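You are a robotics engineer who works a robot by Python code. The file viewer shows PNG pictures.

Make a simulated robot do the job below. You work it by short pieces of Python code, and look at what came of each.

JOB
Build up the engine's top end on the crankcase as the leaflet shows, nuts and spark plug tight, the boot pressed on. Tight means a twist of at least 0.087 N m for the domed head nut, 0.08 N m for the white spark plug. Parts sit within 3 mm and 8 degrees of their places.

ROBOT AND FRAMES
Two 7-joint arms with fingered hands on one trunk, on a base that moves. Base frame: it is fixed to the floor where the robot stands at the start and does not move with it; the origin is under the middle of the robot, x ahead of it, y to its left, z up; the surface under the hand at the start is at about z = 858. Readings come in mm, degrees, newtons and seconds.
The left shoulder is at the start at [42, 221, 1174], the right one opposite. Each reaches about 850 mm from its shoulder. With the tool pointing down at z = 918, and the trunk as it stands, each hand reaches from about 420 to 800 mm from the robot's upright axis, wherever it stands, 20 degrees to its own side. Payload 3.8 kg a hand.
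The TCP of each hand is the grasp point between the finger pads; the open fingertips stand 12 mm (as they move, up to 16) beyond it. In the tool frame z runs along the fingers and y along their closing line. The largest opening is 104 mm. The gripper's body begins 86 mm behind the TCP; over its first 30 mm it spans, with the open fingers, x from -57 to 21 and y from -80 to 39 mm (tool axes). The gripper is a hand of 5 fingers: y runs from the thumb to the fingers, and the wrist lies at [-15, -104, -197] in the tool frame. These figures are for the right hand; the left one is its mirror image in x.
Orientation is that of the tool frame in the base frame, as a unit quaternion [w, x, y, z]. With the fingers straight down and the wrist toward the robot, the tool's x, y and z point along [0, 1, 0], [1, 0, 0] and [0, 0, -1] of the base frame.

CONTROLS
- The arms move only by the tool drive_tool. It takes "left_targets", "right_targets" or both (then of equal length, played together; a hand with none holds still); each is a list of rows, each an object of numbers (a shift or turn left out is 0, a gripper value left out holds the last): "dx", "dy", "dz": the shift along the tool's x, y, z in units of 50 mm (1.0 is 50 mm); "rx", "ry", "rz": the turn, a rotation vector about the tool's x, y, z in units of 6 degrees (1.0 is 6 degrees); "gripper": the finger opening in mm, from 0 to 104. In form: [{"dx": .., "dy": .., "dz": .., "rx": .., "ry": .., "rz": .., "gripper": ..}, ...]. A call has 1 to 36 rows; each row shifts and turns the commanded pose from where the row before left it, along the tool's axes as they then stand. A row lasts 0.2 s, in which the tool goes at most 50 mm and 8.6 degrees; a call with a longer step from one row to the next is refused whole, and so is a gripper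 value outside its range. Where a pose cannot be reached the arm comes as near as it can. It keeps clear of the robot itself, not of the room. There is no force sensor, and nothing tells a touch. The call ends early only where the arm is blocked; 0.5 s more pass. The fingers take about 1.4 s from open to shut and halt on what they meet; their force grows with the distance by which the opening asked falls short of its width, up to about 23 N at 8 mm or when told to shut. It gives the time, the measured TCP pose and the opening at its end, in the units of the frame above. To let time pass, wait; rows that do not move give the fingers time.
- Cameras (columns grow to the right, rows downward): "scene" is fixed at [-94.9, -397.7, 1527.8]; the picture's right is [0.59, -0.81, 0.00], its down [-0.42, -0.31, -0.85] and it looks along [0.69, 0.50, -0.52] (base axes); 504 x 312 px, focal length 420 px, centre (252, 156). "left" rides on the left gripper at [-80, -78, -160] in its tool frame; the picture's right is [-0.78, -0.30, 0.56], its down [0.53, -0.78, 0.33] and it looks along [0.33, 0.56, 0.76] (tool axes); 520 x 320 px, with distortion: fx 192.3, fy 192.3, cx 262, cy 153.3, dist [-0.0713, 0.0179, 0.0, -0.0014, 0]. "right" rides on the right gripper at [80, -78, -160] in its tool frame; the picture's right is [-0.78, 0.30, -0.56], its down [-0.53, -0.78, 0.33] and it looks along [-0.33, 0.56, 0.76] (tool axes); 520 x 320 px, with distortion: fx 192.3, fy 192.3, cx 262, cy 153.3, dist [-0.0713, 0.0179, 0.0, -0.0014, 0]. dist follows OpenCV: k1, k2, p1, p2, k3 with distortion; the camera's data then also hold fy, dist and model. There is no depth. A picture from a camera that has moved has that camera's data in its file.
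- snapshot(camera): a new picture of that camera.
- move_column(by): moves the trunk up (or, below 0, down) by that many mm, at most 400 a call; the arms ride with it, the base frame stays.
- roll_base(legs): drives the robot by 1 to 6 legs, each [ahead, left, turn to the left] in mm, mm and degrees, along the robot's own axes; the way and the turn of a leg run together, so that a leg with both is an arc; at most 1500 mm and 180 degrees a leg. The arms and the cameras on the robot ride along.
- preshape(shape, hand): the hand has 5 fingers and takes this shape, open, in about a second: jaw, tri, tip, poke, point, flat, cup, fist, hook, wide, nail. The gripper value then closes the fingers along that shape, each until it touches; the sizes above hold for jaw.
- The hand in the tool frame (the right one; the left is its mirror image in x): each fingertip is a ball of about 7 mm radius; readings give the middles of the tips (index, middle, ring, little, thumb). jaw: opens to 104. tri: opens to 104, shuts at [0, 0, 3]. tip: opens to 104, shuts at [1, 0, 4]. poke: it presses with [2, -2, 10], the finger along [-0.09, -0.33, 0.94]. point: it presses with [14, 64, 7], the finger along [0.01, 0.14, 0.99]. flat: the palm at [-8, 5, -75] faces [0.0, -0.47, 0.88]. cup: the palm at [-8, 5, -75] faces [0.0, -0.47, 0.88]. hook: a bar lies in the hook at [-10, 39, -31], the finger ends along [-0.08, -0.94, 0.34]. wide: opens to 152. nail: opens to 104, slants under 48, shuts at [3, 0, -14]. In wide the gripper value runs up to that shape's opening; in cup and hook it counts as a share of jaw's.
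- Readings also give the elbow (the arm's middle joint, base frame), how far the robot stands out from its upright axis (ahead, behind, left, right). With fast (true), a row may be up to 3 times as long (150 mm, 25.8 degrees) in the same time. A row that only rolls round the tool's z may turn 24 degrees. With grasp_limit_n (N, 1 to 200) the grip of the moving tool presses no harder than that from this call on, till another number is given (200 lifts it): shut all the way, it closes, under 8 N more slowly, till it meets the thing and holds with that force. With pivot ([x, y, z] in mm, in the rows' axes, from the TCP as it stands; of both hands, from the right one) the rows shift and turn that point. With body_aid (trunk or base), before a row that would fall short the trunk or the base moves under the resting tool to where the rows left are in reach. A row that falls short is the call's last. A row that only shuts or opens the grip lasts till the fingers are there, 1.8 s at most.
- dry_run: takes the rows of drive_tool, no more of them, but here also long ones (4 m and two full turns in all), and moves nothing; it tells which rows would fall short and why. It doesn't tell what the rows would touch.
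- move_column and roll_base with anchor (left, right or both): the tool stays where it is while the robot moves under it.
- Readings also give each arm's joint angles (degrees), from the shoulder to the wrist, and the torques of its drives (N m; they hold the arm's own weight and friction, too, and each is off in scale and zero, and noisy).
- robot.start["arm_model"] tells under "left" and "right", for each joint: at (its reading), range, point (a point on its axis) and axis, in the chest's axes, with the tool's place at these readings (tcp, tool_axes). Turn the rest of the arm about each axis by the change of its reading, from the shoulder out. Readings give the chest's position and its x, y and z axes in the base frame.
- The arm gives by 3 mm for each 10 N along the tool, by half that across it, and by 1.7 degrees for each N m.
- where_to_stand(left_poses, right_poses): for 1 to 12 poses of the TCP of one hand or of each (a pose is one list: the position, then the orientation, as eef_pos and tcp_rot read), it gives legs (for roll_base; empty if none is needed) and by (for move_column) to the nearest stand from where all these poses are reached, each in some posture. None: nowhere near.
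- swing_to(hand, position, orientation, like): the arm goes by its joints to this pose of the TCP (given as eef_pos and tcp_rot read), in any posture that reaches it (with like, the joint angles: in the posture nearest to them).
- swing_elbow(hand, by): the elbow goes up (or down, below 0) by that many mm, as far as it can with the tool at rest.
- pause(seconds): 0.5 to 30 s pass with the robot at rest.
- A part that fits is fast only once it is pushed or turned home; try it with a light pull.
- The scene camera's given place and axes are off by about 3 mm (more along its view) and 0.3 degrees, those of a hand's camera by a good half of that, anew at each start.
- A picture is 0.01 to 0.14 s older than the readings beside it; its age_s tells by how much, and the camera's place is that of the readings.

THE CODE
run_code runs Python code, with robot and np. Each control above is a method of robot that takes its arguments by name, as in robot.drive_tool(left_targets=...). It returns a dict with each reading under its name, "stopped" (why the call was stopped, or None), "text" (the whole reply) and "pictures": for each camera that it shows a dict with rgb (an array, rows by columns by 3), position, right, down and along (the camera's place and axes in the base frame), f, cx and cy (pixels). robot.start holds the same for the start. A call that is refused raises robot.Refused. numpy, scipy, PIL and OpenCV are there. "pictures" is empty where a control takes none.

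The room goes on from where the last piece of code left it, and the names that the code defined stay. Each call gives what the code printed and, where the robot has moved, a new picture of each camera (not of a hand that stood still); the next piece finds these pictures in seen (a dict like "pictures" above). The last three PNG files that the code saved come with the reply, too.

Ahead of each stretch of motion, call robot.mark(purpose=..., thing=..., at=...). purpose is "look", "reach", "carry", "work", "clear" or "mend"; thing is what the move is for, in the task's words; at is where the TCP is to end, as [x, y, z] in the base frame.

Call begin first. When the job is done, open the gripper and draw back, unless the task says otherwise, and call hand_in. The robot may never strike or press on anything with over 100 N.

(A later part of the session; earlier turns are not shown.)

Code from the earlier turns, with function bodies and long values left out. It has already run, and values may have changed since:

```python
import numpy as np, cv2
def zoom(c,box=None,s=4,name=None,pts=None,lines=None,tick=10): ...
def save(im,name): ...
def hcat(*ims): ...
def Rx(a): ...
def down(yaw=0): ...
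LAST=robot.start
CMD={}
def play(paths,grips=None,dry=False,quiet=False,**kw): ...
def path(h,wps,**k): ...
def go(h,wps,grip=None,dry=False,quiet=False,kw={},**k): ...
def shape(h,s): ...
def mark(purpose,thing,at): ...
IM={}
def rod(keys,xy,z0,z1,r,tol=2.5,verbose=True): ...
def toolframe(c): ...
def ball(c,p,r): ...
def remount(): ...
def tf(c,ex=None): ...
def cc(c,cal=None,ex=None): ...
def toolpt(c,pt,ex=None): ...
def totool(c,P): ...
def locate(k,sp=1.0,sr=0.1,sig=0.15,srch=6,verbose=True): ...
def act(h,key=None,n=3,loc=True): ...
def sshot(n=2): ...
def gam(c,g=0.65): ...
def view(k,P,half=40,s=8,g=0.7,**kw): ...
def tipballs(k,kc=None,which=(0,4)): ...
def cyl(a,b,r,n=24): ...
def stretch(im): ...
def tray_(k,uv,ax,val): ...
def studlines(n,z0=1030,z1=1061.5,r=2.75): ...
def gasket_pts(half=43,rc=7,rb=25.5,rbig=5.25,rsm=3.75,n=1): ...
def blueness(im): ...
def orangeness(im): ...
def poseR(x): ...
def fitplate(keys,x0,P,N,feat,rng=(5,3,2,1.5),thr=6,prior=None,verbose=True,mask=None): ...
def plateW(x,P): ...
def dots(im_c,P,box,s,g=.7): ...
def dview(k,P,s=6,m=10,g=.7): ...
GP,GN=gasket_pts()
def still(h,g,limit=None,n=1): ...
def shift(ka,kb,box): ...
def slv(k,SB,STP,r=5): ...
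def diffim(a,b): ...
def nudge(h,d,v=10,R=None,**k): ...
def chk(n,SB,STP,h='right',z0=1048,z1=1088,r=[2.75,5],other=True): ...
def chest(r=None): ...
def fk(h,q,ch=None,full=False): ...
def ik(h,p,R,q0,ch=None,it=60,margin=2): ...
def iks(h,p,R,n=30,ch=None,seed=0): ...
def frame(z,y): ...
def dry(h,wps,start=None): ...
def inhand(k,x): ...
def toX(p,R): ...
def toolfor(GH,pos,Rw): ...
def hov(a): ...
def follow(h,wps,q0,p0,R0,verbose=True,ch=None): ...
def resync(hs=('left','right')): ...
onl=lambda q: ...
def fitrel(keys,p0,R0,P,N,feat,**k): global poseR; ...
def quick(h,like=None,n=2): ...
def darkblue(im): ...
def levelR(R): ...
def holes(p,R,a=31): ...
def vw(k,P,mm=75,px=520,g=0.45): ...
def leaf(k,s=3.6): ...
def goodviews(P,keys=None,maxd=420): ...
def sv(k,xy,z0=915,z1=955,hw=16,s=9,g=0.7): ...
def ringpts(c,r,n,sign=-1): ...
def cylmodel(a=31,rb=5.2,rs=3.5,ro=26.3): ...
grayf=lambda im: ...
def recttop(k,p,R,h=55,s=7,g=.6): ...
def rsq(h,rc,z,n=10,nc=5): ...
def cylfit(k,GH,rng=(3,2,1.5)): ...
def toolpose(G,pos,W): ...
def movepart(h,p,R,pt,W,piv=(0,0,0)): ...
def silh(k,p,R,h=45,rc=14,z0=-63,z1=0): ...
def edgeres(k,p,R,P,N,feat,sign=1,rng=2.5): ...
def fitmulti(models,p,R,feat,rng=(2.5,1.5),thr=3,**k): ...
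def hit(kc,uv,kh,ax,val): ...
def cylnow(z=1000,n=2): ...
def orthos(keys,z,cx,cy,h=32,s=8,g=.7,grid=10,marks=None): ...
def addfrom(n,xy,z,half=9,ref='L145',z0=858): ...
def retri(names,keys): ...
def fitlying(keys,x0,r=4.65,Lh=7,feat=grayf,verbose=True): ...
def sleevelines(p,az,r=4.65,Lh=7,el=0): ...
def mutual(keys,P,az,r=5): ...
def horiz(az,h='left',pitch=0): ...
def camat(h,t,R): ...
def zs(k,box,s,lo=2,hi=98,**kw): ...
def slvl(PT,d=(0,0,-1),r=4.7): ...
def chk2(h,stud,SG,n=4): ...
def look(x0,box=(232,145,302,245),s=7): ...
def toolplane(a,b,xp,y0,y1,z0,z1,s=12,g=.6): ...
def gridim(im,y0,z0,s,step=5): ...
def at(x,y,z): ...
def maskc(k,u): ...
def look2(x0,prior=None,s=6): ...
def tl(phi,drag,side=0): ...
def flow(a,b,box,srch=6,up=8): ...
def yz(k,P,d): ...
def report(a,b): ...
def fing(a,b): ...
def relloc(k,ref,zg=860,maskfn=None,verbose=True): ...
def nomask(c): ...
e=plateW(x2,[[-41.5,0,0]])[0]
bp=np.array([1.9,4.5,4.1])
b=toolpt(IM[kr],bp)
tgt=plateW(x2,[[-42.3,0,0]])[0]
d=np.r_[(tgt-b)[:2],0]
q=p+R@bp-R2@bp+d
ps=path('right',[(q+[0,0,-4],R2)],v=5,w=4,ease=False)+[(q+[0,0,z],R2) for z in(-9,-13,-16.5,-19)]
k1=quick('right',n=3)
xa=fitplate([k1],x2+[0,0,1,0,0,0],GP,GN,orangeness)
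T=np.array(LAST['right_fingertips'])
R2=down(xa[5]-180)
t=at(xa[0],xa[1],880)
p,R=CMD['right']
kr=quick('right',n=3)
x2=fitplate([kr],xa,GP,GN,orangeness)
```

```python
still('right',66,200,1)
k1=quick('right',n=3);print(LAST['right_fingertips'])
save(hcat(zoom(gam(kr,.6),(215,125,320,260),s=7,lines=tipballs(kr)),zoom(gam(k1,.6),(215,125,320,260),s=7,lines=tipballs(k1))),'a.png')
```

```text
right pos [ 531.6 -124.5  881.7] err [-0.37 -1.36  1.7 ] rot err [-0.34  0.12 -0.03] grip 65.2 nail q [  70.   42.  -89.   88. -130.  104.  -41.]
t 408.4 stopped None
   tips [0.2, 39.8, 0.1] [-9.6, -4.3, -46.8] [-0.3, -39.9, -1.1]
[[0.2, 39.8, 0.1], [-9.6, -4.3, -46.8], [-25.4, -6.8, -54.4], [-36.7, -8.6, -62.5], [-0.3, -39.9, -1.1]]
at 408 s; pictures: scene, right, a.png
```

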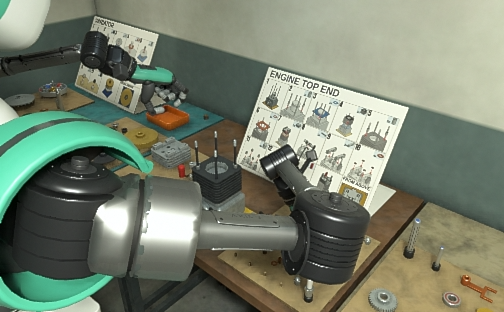

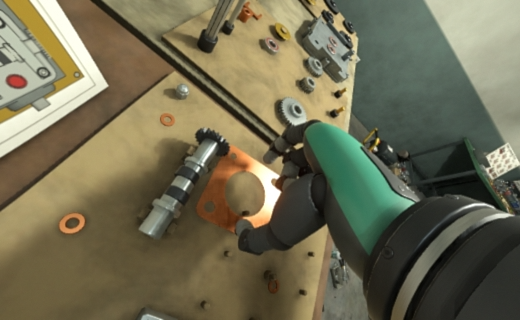

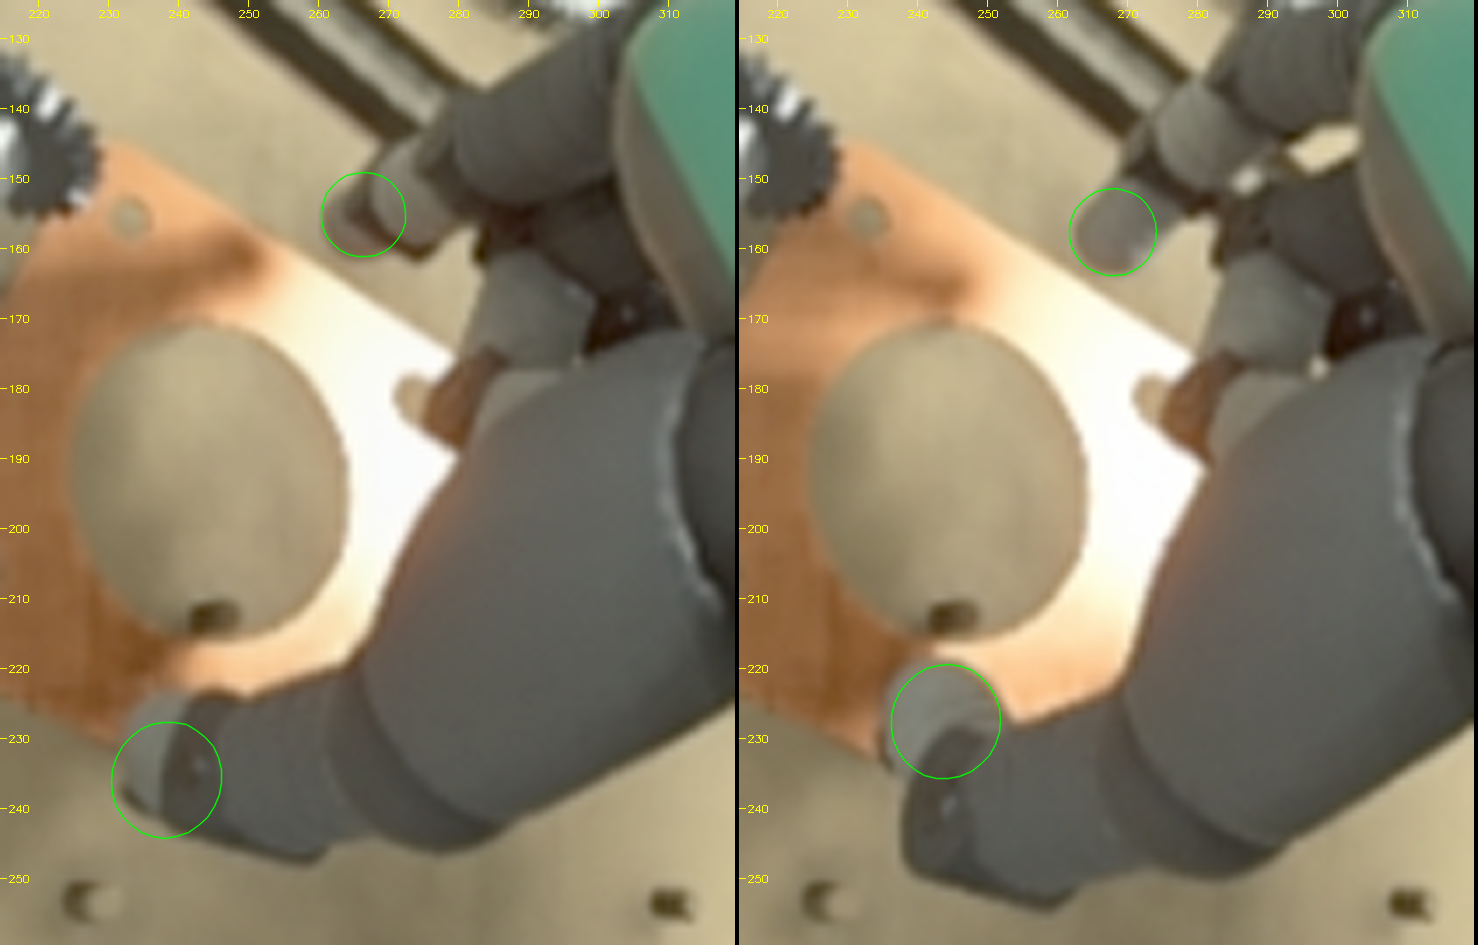

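```python
for xp in(5,7,8,9):
    print(xp,[np.round(hit(k,uv,k,0,xp+dx),1)[1:] for k,uv,dx in(('R260',(249.4,224.2),2.3),(kr,(242.6,233.8),0),(k1,(244.4,239.3),0))])
print([np.round(hit(k,uv,k,0,dx),1)[1:] for k,uv,dx in(('R260',(276,157),3),(kr,(270,154),0.5),(k1,(275,149.5),0.3))])
save(hcat(*[zoom(gam(k,.5),(255,130,300,180),s=12,lines=tipballs(k)) for k in('R260',kr,k1)]),'a.png')
```

```text
5 [array([-40.9, -23. ]), array([-47.7, -12.9]), array([-52.1, -19. ])]
7 [array([-41.9, -26.8]), array([-48.5, -16.8]), array([-52.8, -22.8])]
8 [array([-42.4, -28.7]), array([-48.9, -18.8]), array([-53.1, -24.7])]
9 [array([-42.9, -30.6]), array([-49.3, -20.8]), array([-53.5, -26.6])]
[array([ 30.1, -22.1]), array([43.9, -2.3]), array([47.3, -9.8])]
at 408 s; pictures: a.png
```

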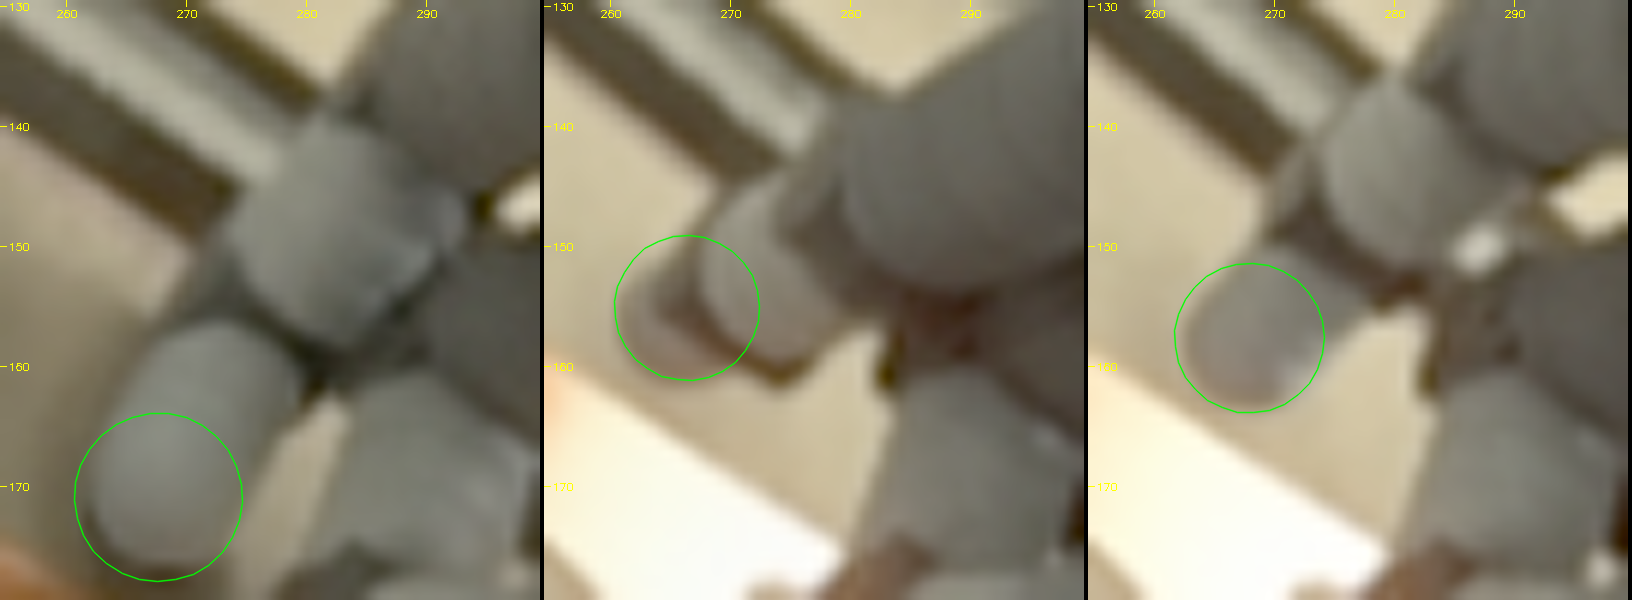

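```python
p,R=CMD['right'];R2=R@Rx(-.3);q=p+R@np.array([-.2,-1.2,0])
mark('mend','orange gasket',[q[0],q[1],862.5])
play({'right':[(np.array([q[0],q[1],z]),R2) for z in(877,872,868,864.5,862.5)]},{'right':[72]});print(LAST['right_joint torques'])
k0=quick('right',n=3);x2=fitplate([k0],xa*[1,1,1,0,0,1]+[-.7,.3,0,0,0,0],GP,GN,orangeness);print(LAST['right_fingertips'],totool(k0,x2[:3]))
save(zoom(gam(k0,.6),(190,125,320,265),s=7,lines=tipballs(k0)),'a.png')
```

```text
right pos [ 532.4 -125.8  869.9] err [ 0.61 -3.86  7.4 ] rot err [-0.05 -0.46 -0.14] grip 71.3 nail q [  69.   42.  -90.   87. -131.  102.  -41.]
t 409.6 stopped None
[8.6, 1.42, 4.53, 0.68, 0.09, -0.25, -0.18]
plate [ 533.05 -125.01  864.44    5.64   -1.25   88.59] n [('R296', 74)] med 0.23 sd [0.17 0.23 0.52 0.68 0.45 0.15]
[[-0.1, 42.5, 4.0], [-9.6, -4.3, -46.8], [-25.4, -6.8, -54.4], [-36.7, -8.6, -62.5], [0.4, -44.0, 2.2]] [ 0.56 -0.82  5.47]
at 410 s; pictures: scene, right, a.png
```

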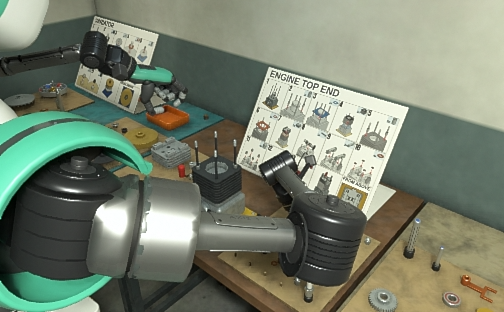

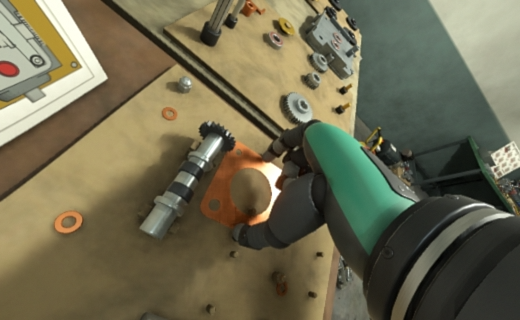

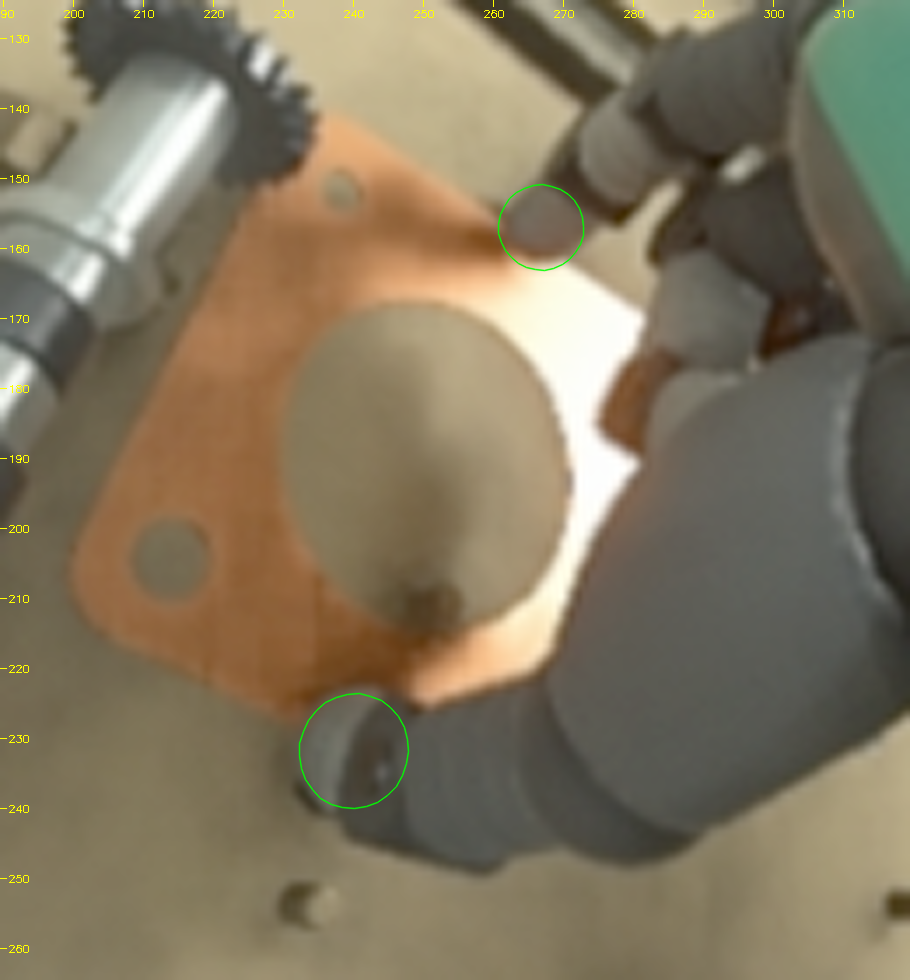

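```python
still('right',0,8,2);print(LAST['right_joint torques'])
k1=quick('right',n=3);relloc(k1,k0,maskfn=nomask)
def satmask(k,u):
    im=cc(k)['rgb'];o=cv2.dilate((im.min(2)>205).astype(np.uint8),np.ones((7,7),np.uint8));return o[np.clip(u[:,1].round().astype(int),0,319),np.clip(u[:,0].round().astype(int),0,519)]==0
xk=np.array([532,-125,859.3,0,0,89.2])
for k in(k0,k1):
    xk=fitplate([k],xk,GP,GN,orangeness,mask=satmask,rng=(3,2,1.5));print('  centre in tool',totool(k,xk[:3]))
save(hcat(*[zoom(gam(k,.6),(190,125,320,265),s=6,lines=tipballs(k)) for k in(k0,k1)]),'a.png')
```

```text
right pos [ 530.  -125.9  864.2] err [-1.79 -3.96  1.7 ] rot err [-0.27 -0.11 -0.03] grip 61.5 nail q [  69.   41.  -90.   86. -132.  102.  -40.]
t 410.5 stopped None
   tips [1.7, 32.4, -4.9] [-9.7, -3.7, -49.2] [-0.2, -35.2, -4.3]
[12.68, 2.19, 6.56, 0.82, -0.47, 0.42, -0.05]
R297 vs R296 n 64 med 0.24 tool moved [-0.56 -0.21 -5.33] turn [-0.39 -0.29 -0.05] sd [0.03 0.04 0.1 ]
plate [ 533.03 -125.34  861.49   -0.16   -1.2    88.88] n [('R296', 72)] med 0.18 sd [0.19 0.26 0.64 0.71 0.45 0.16]
  centre in tool [ 0.51 -0.51  8.42]
plate [ 532.95 -127.01  861.62    0.42   -0.69   89.02] n [('R297', 67)] med 0.13 sd [0.2  0.3  0.65 0.69 0.45 0.18]
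  centre in tool [1.1  0.94 2.97]
at 412 s; pictures: scene, right, a.png
```

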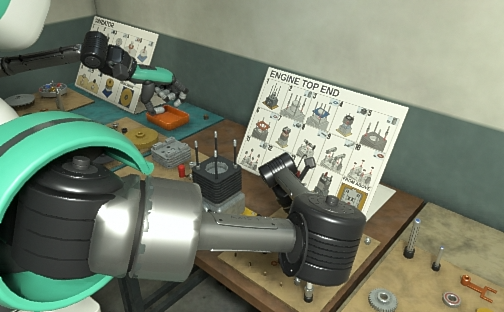

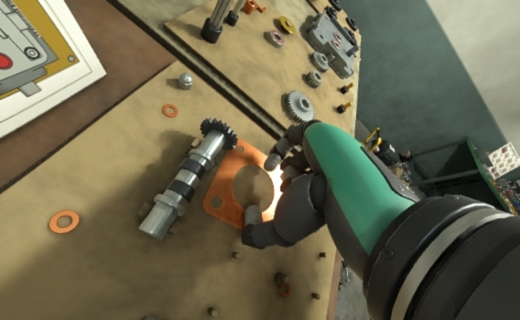

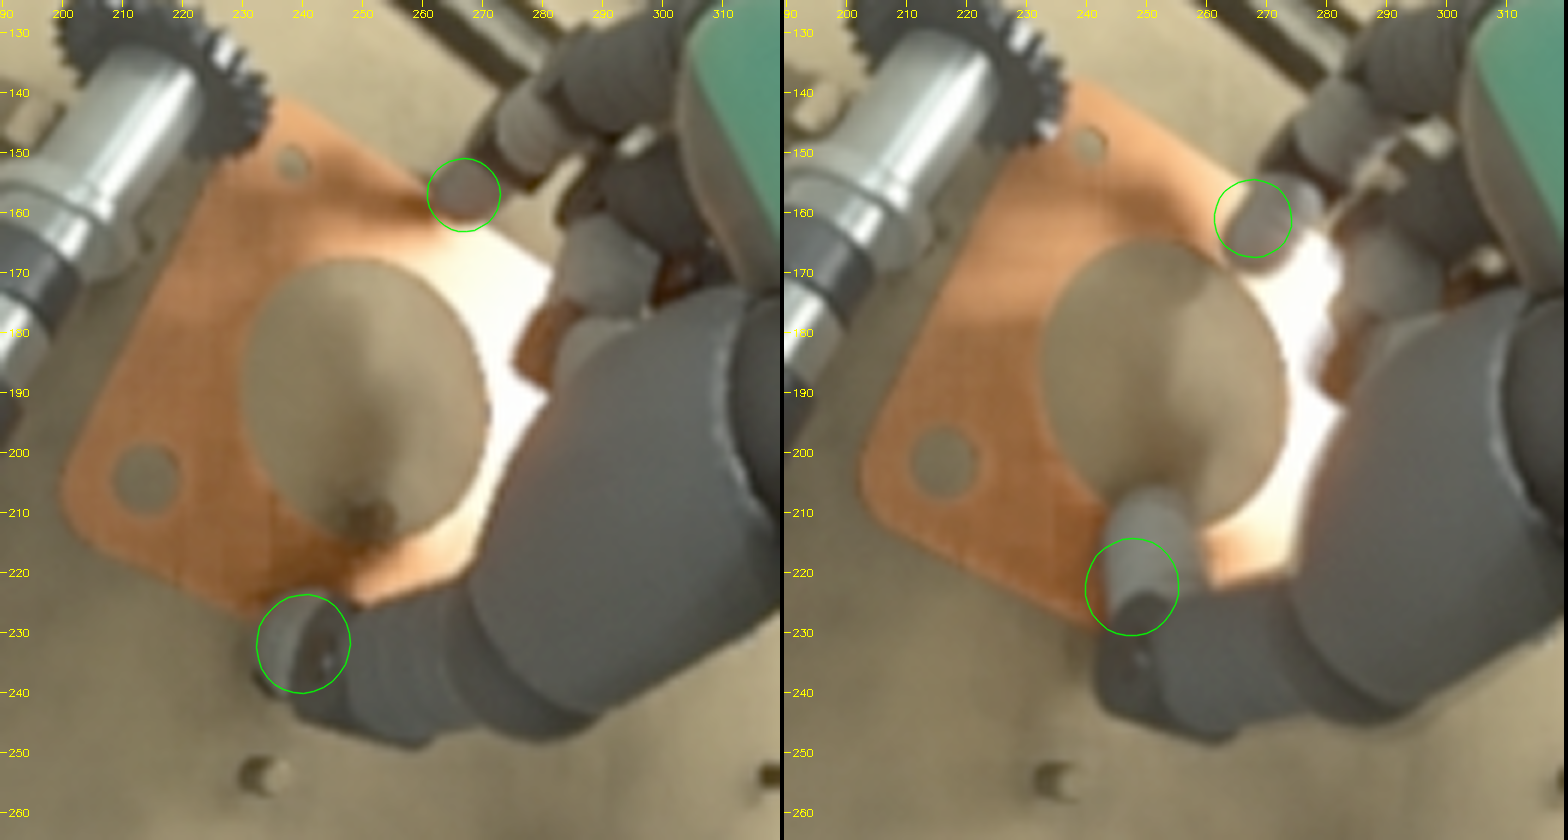

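```python
p,R=CMD['right'];q=p+R@np.array([.3,.3,0])
mark('mend','orange gasket',[q[0],q[1],859])
play({'right':[(np.array([q[0],q[1],z]),R) for z in(868,873,874,874,874)]},{'right':[30,50,68.5]},grasp_limit_n=200)
print(LAST['right_fingertips'])
k0=quick('right',n=3);xk=fitplate([k0],[532,-126.3,859.3,0,0,89.2],GP,GN,orangeness,mask=satmask,prior=[5,5,.3,.2,.2,5]);print('  centre in tool',totool(k0,xk[:3]))
save(zoom(gam(k0,.6),(190,125,320,265),s=7,lines=tipballs(k0)),'a.png')
```

```text
right pos [ 530.7 -124.   875.7] err [-1.38 -1.76  1.7 ] rot err [-0.5  -0.11 -0.14] grip 67.5 nail q [  70.   42.  -90.   88. -131.  104.  -41.]
t 414.2 stopped None
[[-0.3, 40.2, 0.8], [-8.2, -4.4, -47.2], [-25.3, -7.4, -55.4], [-35.8, -9.0, -62.6], [0.2, -43.4, 0.0]]
plate [ 531.32 -125.7   859.31    0.07   -0.05   89.35] n [('R298', 72)] med 0.25 sd [0.1  0.12 0.24 0.2  0.17 0.16]
  centre in tool [ 0.56  1.54 16.41]
at 414 s; pictures: scene, right, a.png
```

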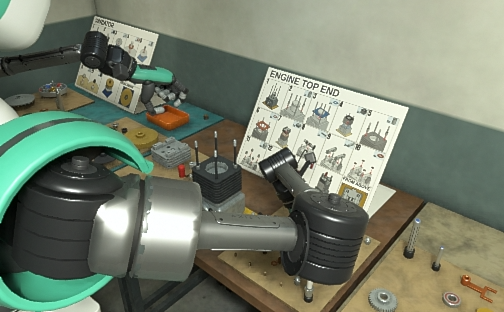

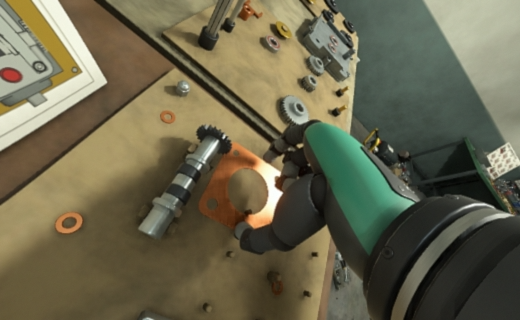

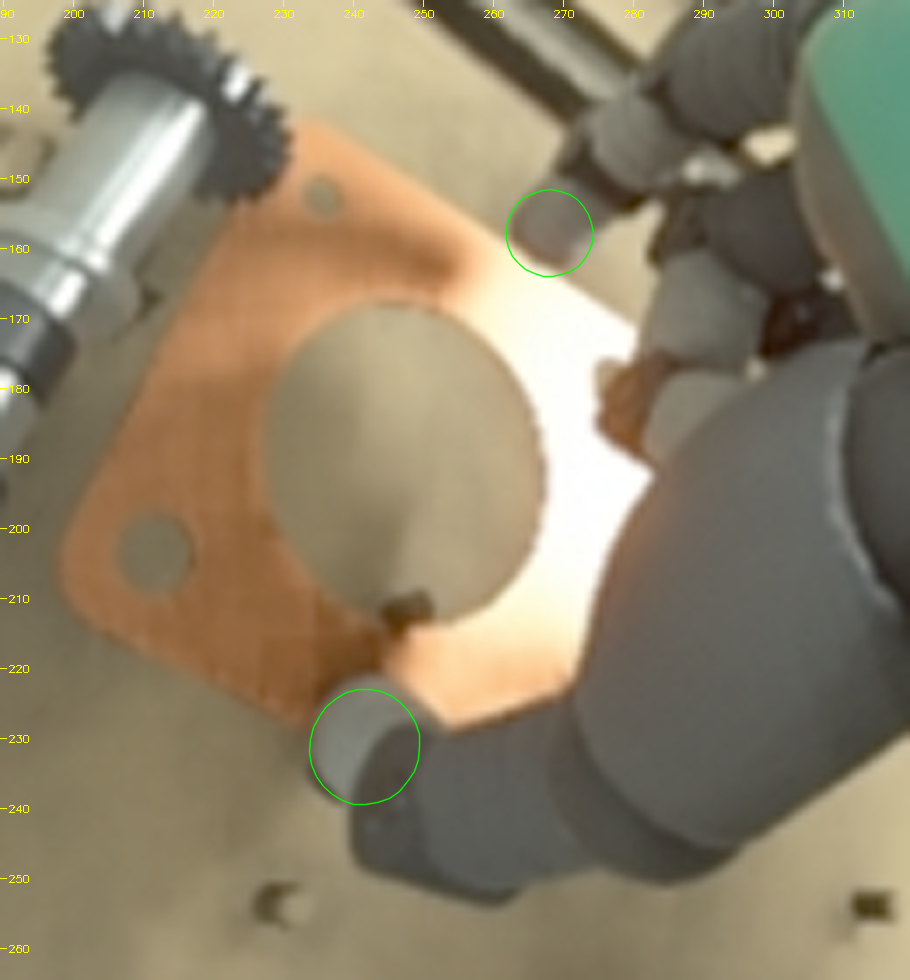

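```python
p,R=CMD['right'];q=p+R@np.array([.3,.3,0]);R2=R@Rx(-.2)
play({'right':[(np.array([q[0],q[1],z]),R2) for z in(869,865,862,861)]});print(LAST['right_joint torques'],LAST['right_fingertips'][0],LAST['right_fingertips'][4])
k0=quick('right',n=3);xk=fitplate([k0],xk,GP,GN,orangeness,mask=satmask,prior=[5,5,.3,.2,.2,5]);print('  centre in tool',totool(k0,xk[:3]))
save(zoom(gam(k0,.6),(190,125,320,265),s=7,lines=tipballs(k0)),'a.png')
```

```text
right pos [ 534.2 -125.9  867.4] err [ 1.82 -3.35  6.4 ] rot err [ 0.27 -0.58 -0.37] grip 69.1 nail q [  69.   42.  -90.   86. -131.  102.  -41.]
t 415.5 stopped None
[8.23, 2.29, 3.94, 1.1, 0.33, 0.07, -0.24] [0.3, 41.3, 1.1] [-1.5, -41.7, 1.2]
plate [ 533.38 -127.57  859.13    0.1    -0.18   89.3 ] n [('R299', 68)] med 0.18 sd [0.1  0.13 0.27 0.19 0.19 0.15]
  centre in tool [-0.88  1.65  8.27]
at 415 s; pictures: scene, right, a.png
```

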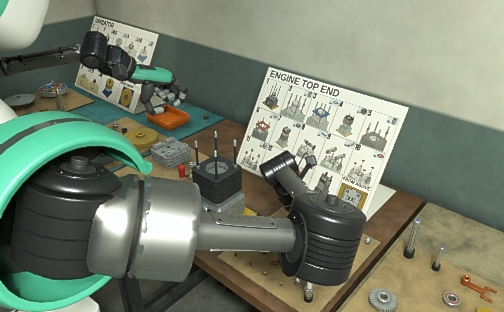

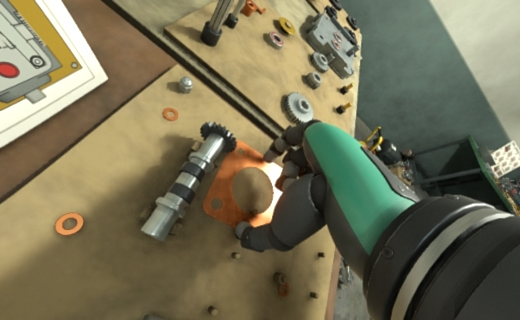

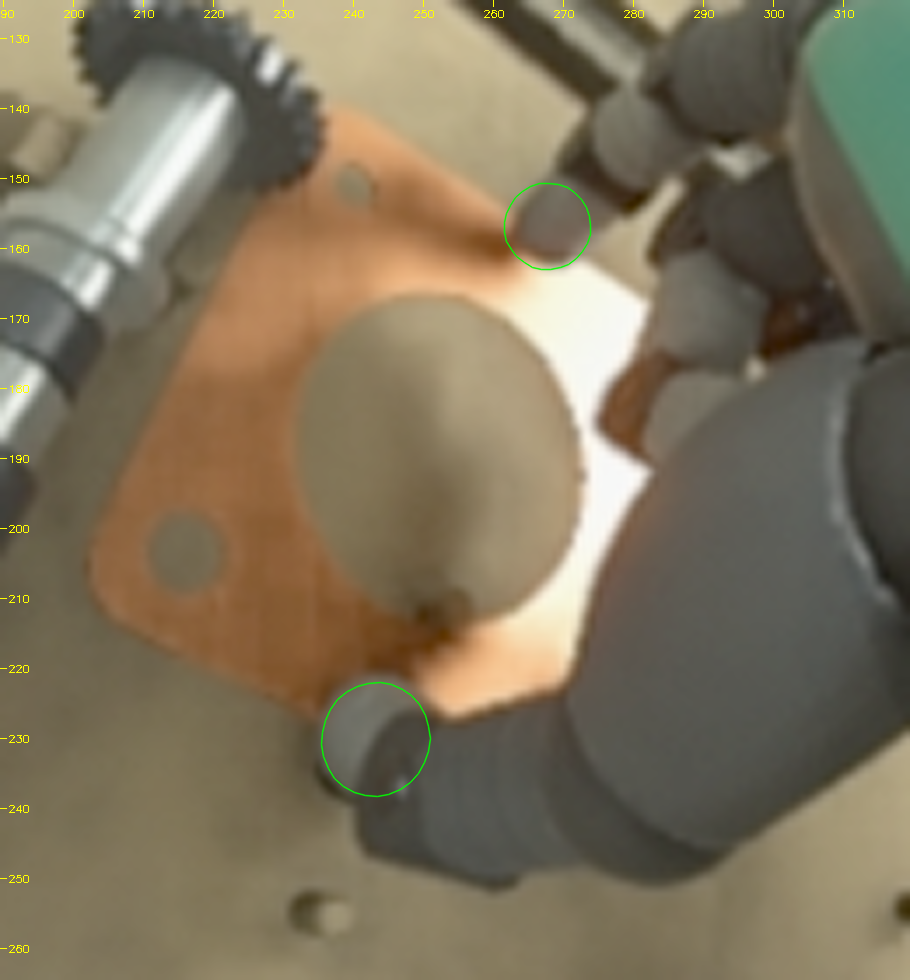

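```python
still('right',61,7,2);print(LAST['right_joint torques'])
k1=quick('right',n=3);relloc(k1,k0,maskfn=nomask)
x1=fitplate([k1],xk,GP,GN,orangeness,mask=satmask,prior=[5,5,.6,.4,.4,5]);print('  centre in tool',totool(k1,x1[:3]))
save(hcat(*[zoom(gam(k,.6),(190,125,320,265),s=6,lines=tipballs(k)) for k in(k0,k1)]),'a.png')
```

```text
right pos [ 532.1 -120.8  865.3] err [-0.28  1.75  4.3 ] rot err [ 0.5  -0.24  0.2 ] grip 63.5 nail q [  69.   41.  -90.   86. -131.  102.  -41.]
t 416.6 stopped None
   tips [0.9, 29.3, -3.0] [-9.2, -4.3, -53.4] [-0.1, -36.3, -1.8]
[11.32, 5.31, 4.76, -1.98, -1.36, 1.52, 0.08]
R300 vs R299 n 65 med 0.32 tool moved [-0.83  5.34 -2.6 ] turn [ 0.17 -0.15 -0.43] sd [0.04 0.06 0.13]
plate [ 533.37 -126.88  859.2     0.1    -0.22   89.05] n [('R300', 72)] med 0.13 sd [0.13 0.17 0.32 0.31 0.24 0.14]
  centre in tool [0.03 6.31 5.62]
at 417 s; pictures: scene, right, a.png
```

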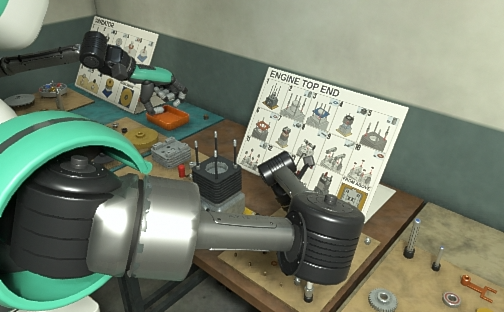

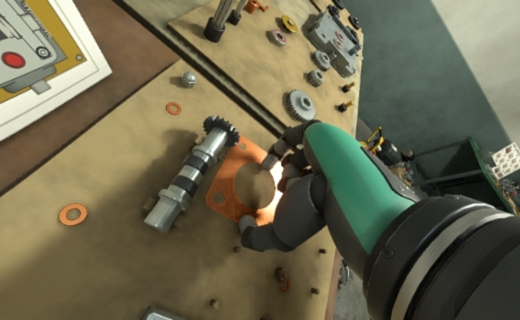

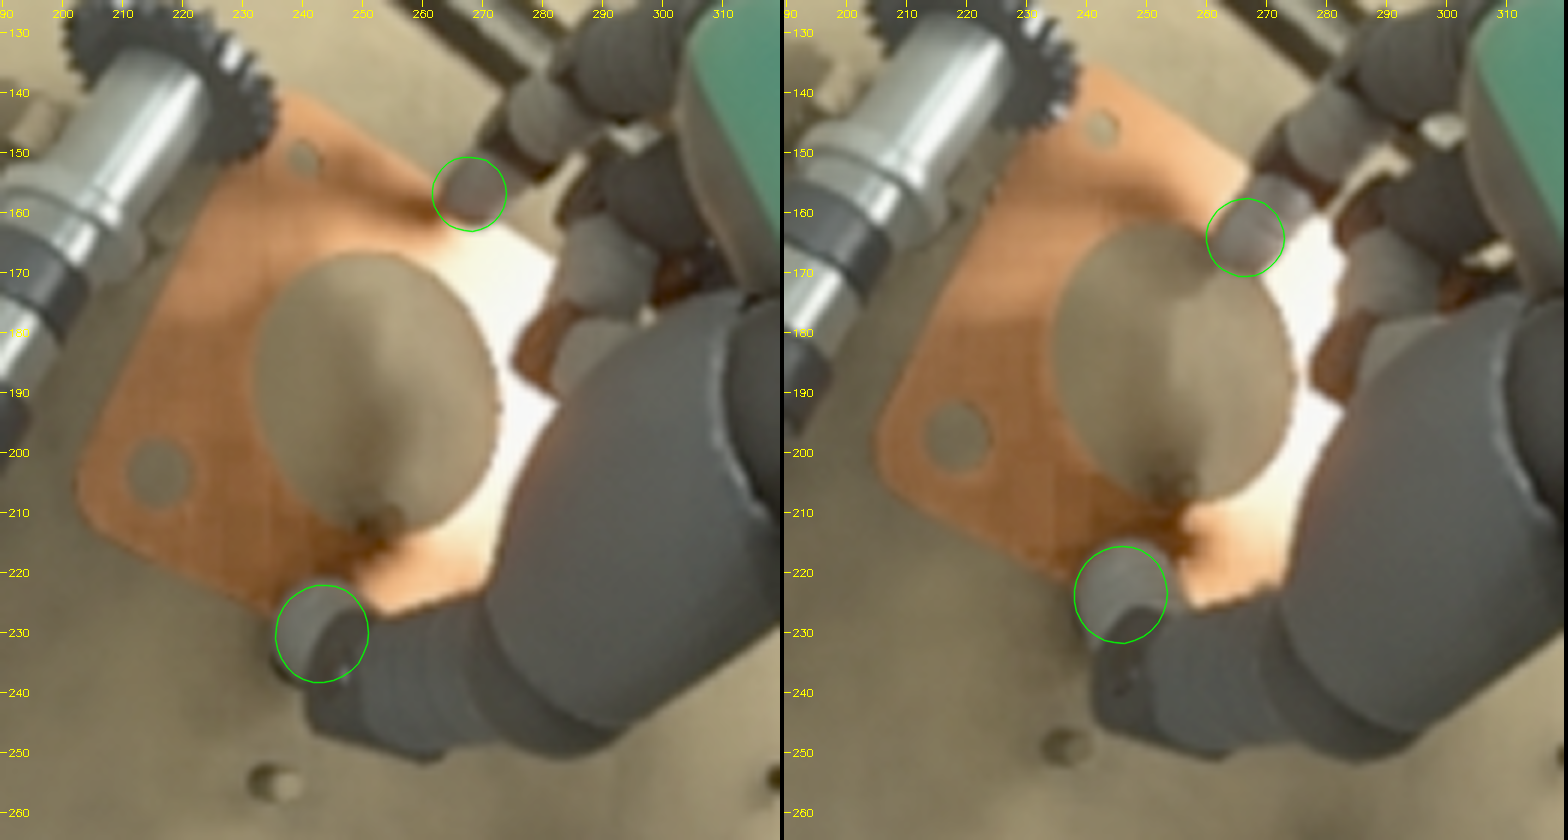

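```python
p,R=CMD['right'];q=p+[0,2.0,6.5]
mark('work','orange gasket',q)
play({'right':[(p+[0,1.5,3],R),(q,R)]});print(LAST['right_joint torques'],LAST['right_fingertips'][0],LAST['right_fingertips'][4])
k2=quick('right',n=3);relloc(k2,k0,maskfn=nomask)
x2=fitplate([k2],x1,GP,GN,orangeness,mask=satmask,prior=[5,5,3,2,3,5]);print('  centre in tool',totool(k2,x2[:3]),'z of +y edge',plateW(x2,[[43,0,0]])[0])
save(hcat(*[zoom(gam(k,.6),(190,125,320,265),s=6,lines=tipballs(k)) for k in(k1,k2)]),'a.png')
```

```text
right pos [ 532.  -123.6  869.5] err [-0.38 -3.05  2.  ] rot err [-0.3  -0.12 -0.14] grip 61.3 nail q [  70.   41.  -90.   87. -131.  103.  -40.]
t 418.2 stopped None
[13.69, 1.04, 7.52, 0.98, -0.57, 0.54, -0.01] [0.4, 37.4, -4.2] [-0.6, -38.0, -3.4]
R301 vs R299 n 65 med 0.19 tool moved [-1.64  2.78  1.59] turn [-0.5  -0.29 -0.2 ] sd [0.04 0.05 0.1 ]
plate [ 531.69 -126.89  859.34    0.46   -0.29   85.99] n [('R301', 74)] med 0.15 sd [0.17 0.21 0.43 0.52 0.35 0.14]
  centre in tool [-0.88  3.65  9.69] z of +y edge [534.7  -83.99 859.56]
at 418 s; pictures: scene, right, a.png
```

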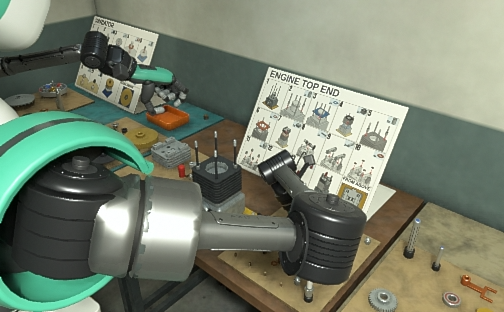

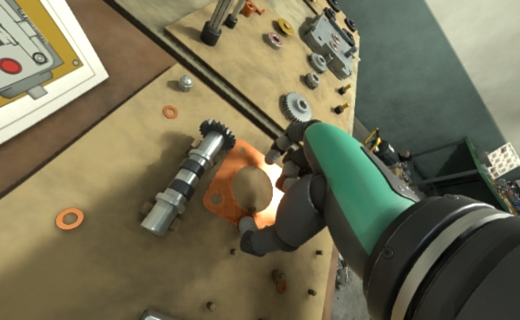

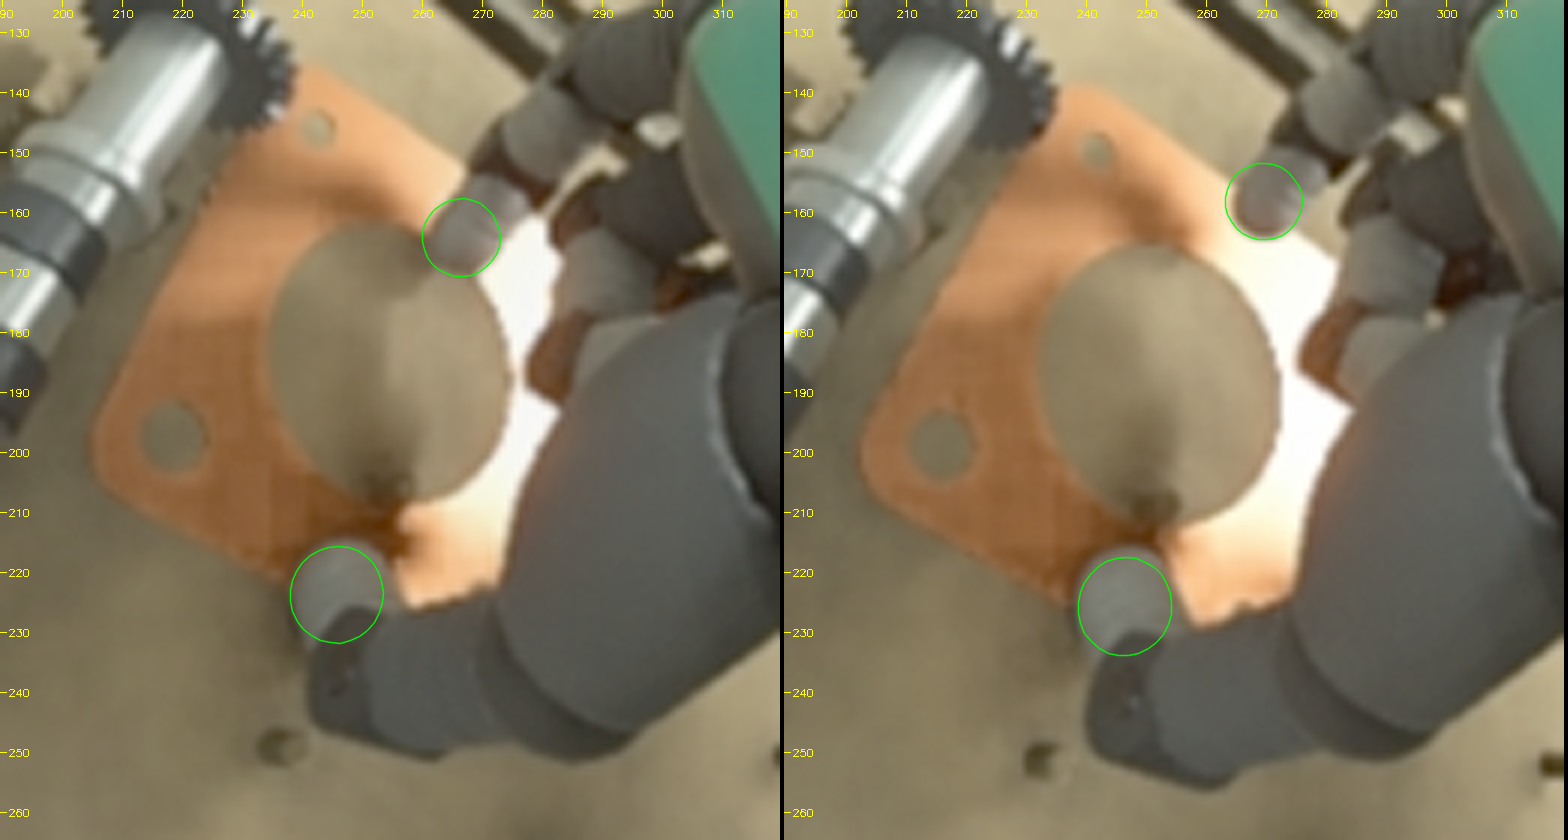

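```python
p,R=CMD['right'];R2=down(86-180)@Rx(-.3)
q=p+R@np.array([-.9,3.6-1.0,0]);mark('mend','orange gasket',[q[0],q[1],861])
play({'right':[(np.array([(p[0]+q[0])/2,(p[1]+q[1])/2,872]),R2),(np.array([q[0],q[1],873]),R2),(np.array([q[0],q[1],870]),R2)]},{'right':[69.5]},grasp_limit_n=200)
print(LAST['right_fingertips'][0],LAST['right_fingertips'][4])
k0=quick('right',n=4);xk=fitplate([k0],x2*[1,1,0,0,0,1]+[0,0,859.3,0,0,0],GP,GN,orangeness,mask=satmask,prior=[5,5,.3,.2,.2,5]);print('  centre in tool',totool(k0,xk[:3]))
save(dview(k0,plateW(xk,GP),s=7,m=25,g=.6),'a.png')
```

```text
right pos [ 530.4 -126.3  871.5] err [-1.04 -3.16  1.5 ] rot err [-0.39 -0.11 -0.01] grip 70.0 nail q [  70.   41.  -89.   86. -130.  104.  -38.]
t 419.9 stopped None
[0.3, 41.4, 2.8] [0.5, -43.0, 0.8]
plate [ 531.45 -127.35  858.95   -0.01   -0.12   86.43] n [('R302', 73)] med 0.18 sd [0.11 0.13 0.3  0.19 0.19 0.14]
  centre in tool [ 1.04  0.83 12.57]
at 420 s; pictures: scene, right, a.png
```

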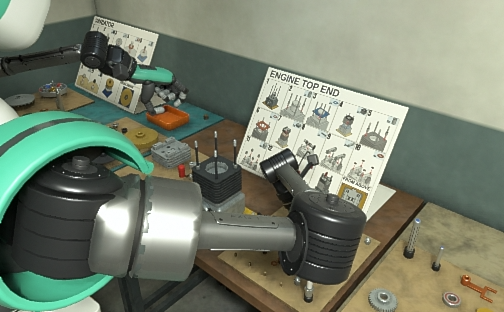

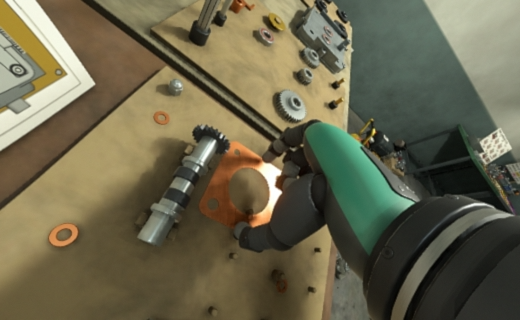

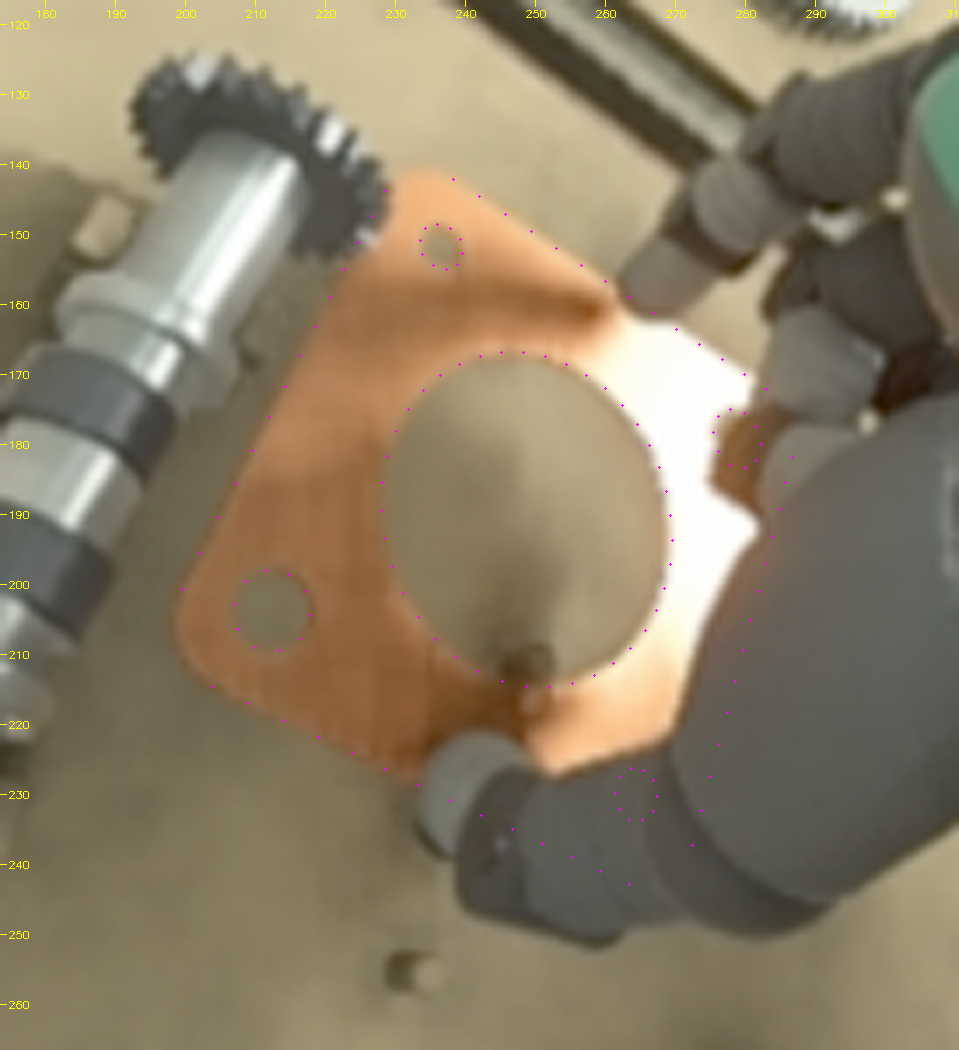

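```python
p,R=CMD['right'];q=p+R@np.array([-.5,2.2,0])
play({'right':[(np.array([q[0],q[1],z]),R) for z in(869.5,866,863,861)]});print(LAST['right_joint torques'],LAST['right_fingertips'][0],LAST['right_fingertips'][4])
k1=quick('right',n=4);relloc(k1,k0,maskfn=nomask);xk=fitplate([k1],xk,GP,GN,orangeness,mask=satmask,prior=[5,5,.3,.2,.2,5]);print('  centre in tool',totool(k1,xk[:3]))
save(zoom(gam(k1,.6),(190,125,320,265),s=7,lines=tipballs(k1)),'a.png')
```

```text
right pos [ 531.7 -128.9  868.9] err [ 0.91 -3.6   7.9 ] rot err [ 0.28 -0.48 -0.13] grip 70.3 nail q [  69.   41.  -89.   86. -130.  103.  -39.]
t 421.2 stopped None
[8.53, 1.3, 4.75, 1.52, 0.41, -0.07, -0.13] [0.3, 41.4, 2.8] [-1.8, -41.9, 1.9]
R303 vs R302 n 66 med 0.20 tool moved [ 1.96 -3.3  -3.66] turn [0.68 0.21 0.19] sd [0.03 0.05 0.13]
plate [ 531.55 -127.88  858.96   -0.     -0.11   86.35] n [('R303', 68)] med 0.16 sd [0.1  0.1  0.23 0.19 0.17 0.15]
  centre in tool [-1.02 -1.65  8.87]
at 421 s; pictures: scene, right, a.png
```

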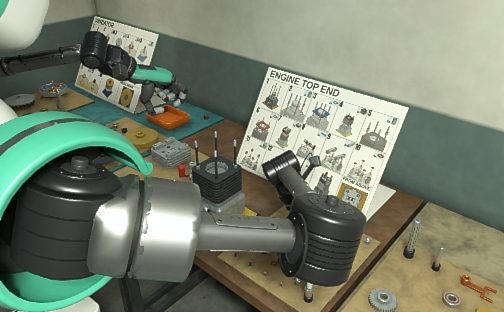

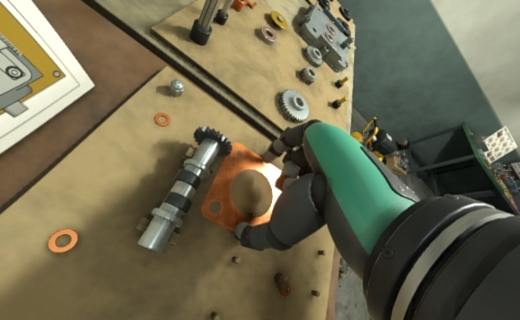

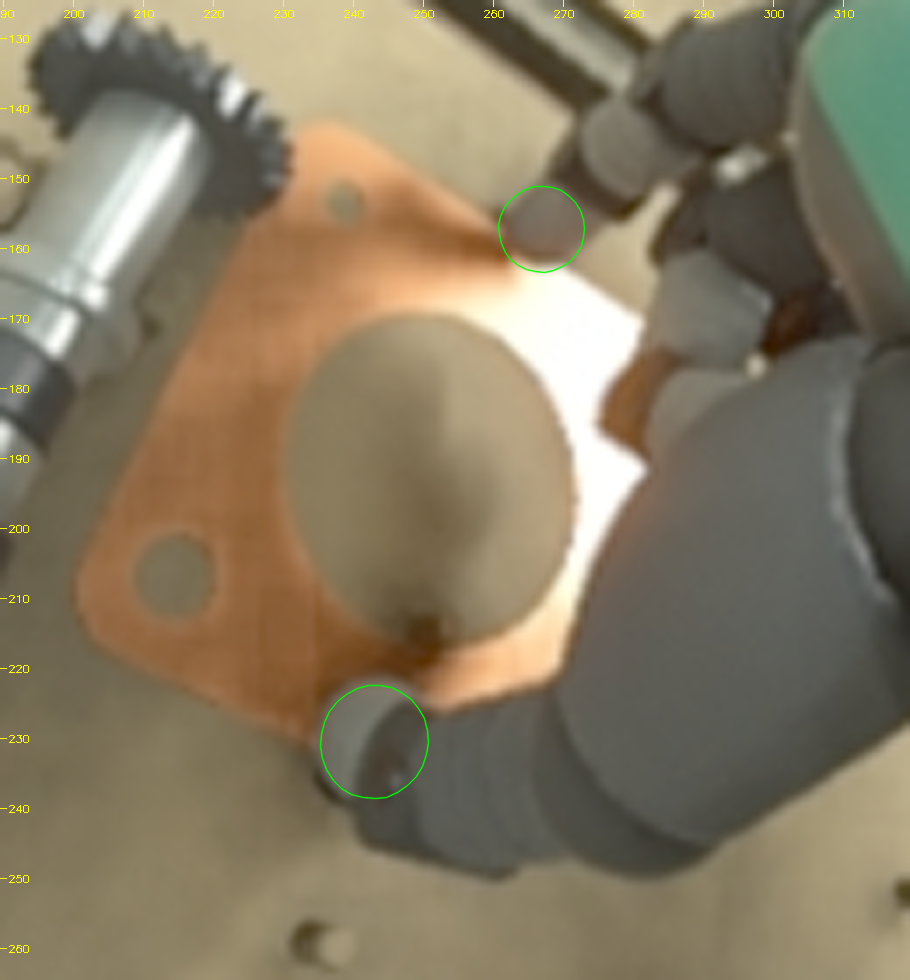

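```python
p,R=CMD['right'];yd=R[:,1]*[1,1,0]
play({'right':[(p-yd*2+[0,0,.5],R),(p-yd*4+[0,0,.5],R),(p-yd*4+[0,0,.5],R)]},{'right':[62]},grasp_limit_n=6);print(LAST['right_joint torques'],LAST['right_fingertips'][0],LAST['right_fingertips'][1],LAST['right_fingertips'][4])
k2=quick('right',n=4);relloc(k2,k1,maskfn=nomask);x2=fitplate([k2],xk,GP,GN,orangeness,mask=satmask,prior=[5,5,.5,.3,.3,5]);print('  centre in tool',totool(k2,x2[:3]))
save(hcat(*[zoom(gam(k,.6),(190,125,320,265),s=6,lines=tipballs(k)) for k in(k1,k2)]),'a.png')
```

```text
right pos [ 530.6 -120.7  866.7] err [-0.47  0.61  5.2 ] rot err [ 0.3  -0.14  0.1 ] grip 64.5 nail q [  69.   40.  -89.   85. -130.  103.  -38.]
t 422.3 stopped None
[11.81, 4.1, 5.22, -0.56, -1.22, 1.06, 0.16] [1.4, 31.2, -2.0] [-9.3, -3.3, -54.6] [-0.4, -35.5, -1.5]
R304 vs R303 n 67 med 0.42 tool moved [-0.33  9.89 -2.31] turn [-0.01 -0.16 -0.22] sd [0.04 0.06 0.17]
plate [ 531.57 -127.04  859.13    0.35   -0.01   86.45] n [('R304', 69)] med 0.12 sd [0.12 0.16 0.32 0.38 0.24 0.14]
  centre in tool [0.   7.35 6.4 ]
at 422 s; pictures: scene, right, a.png
```

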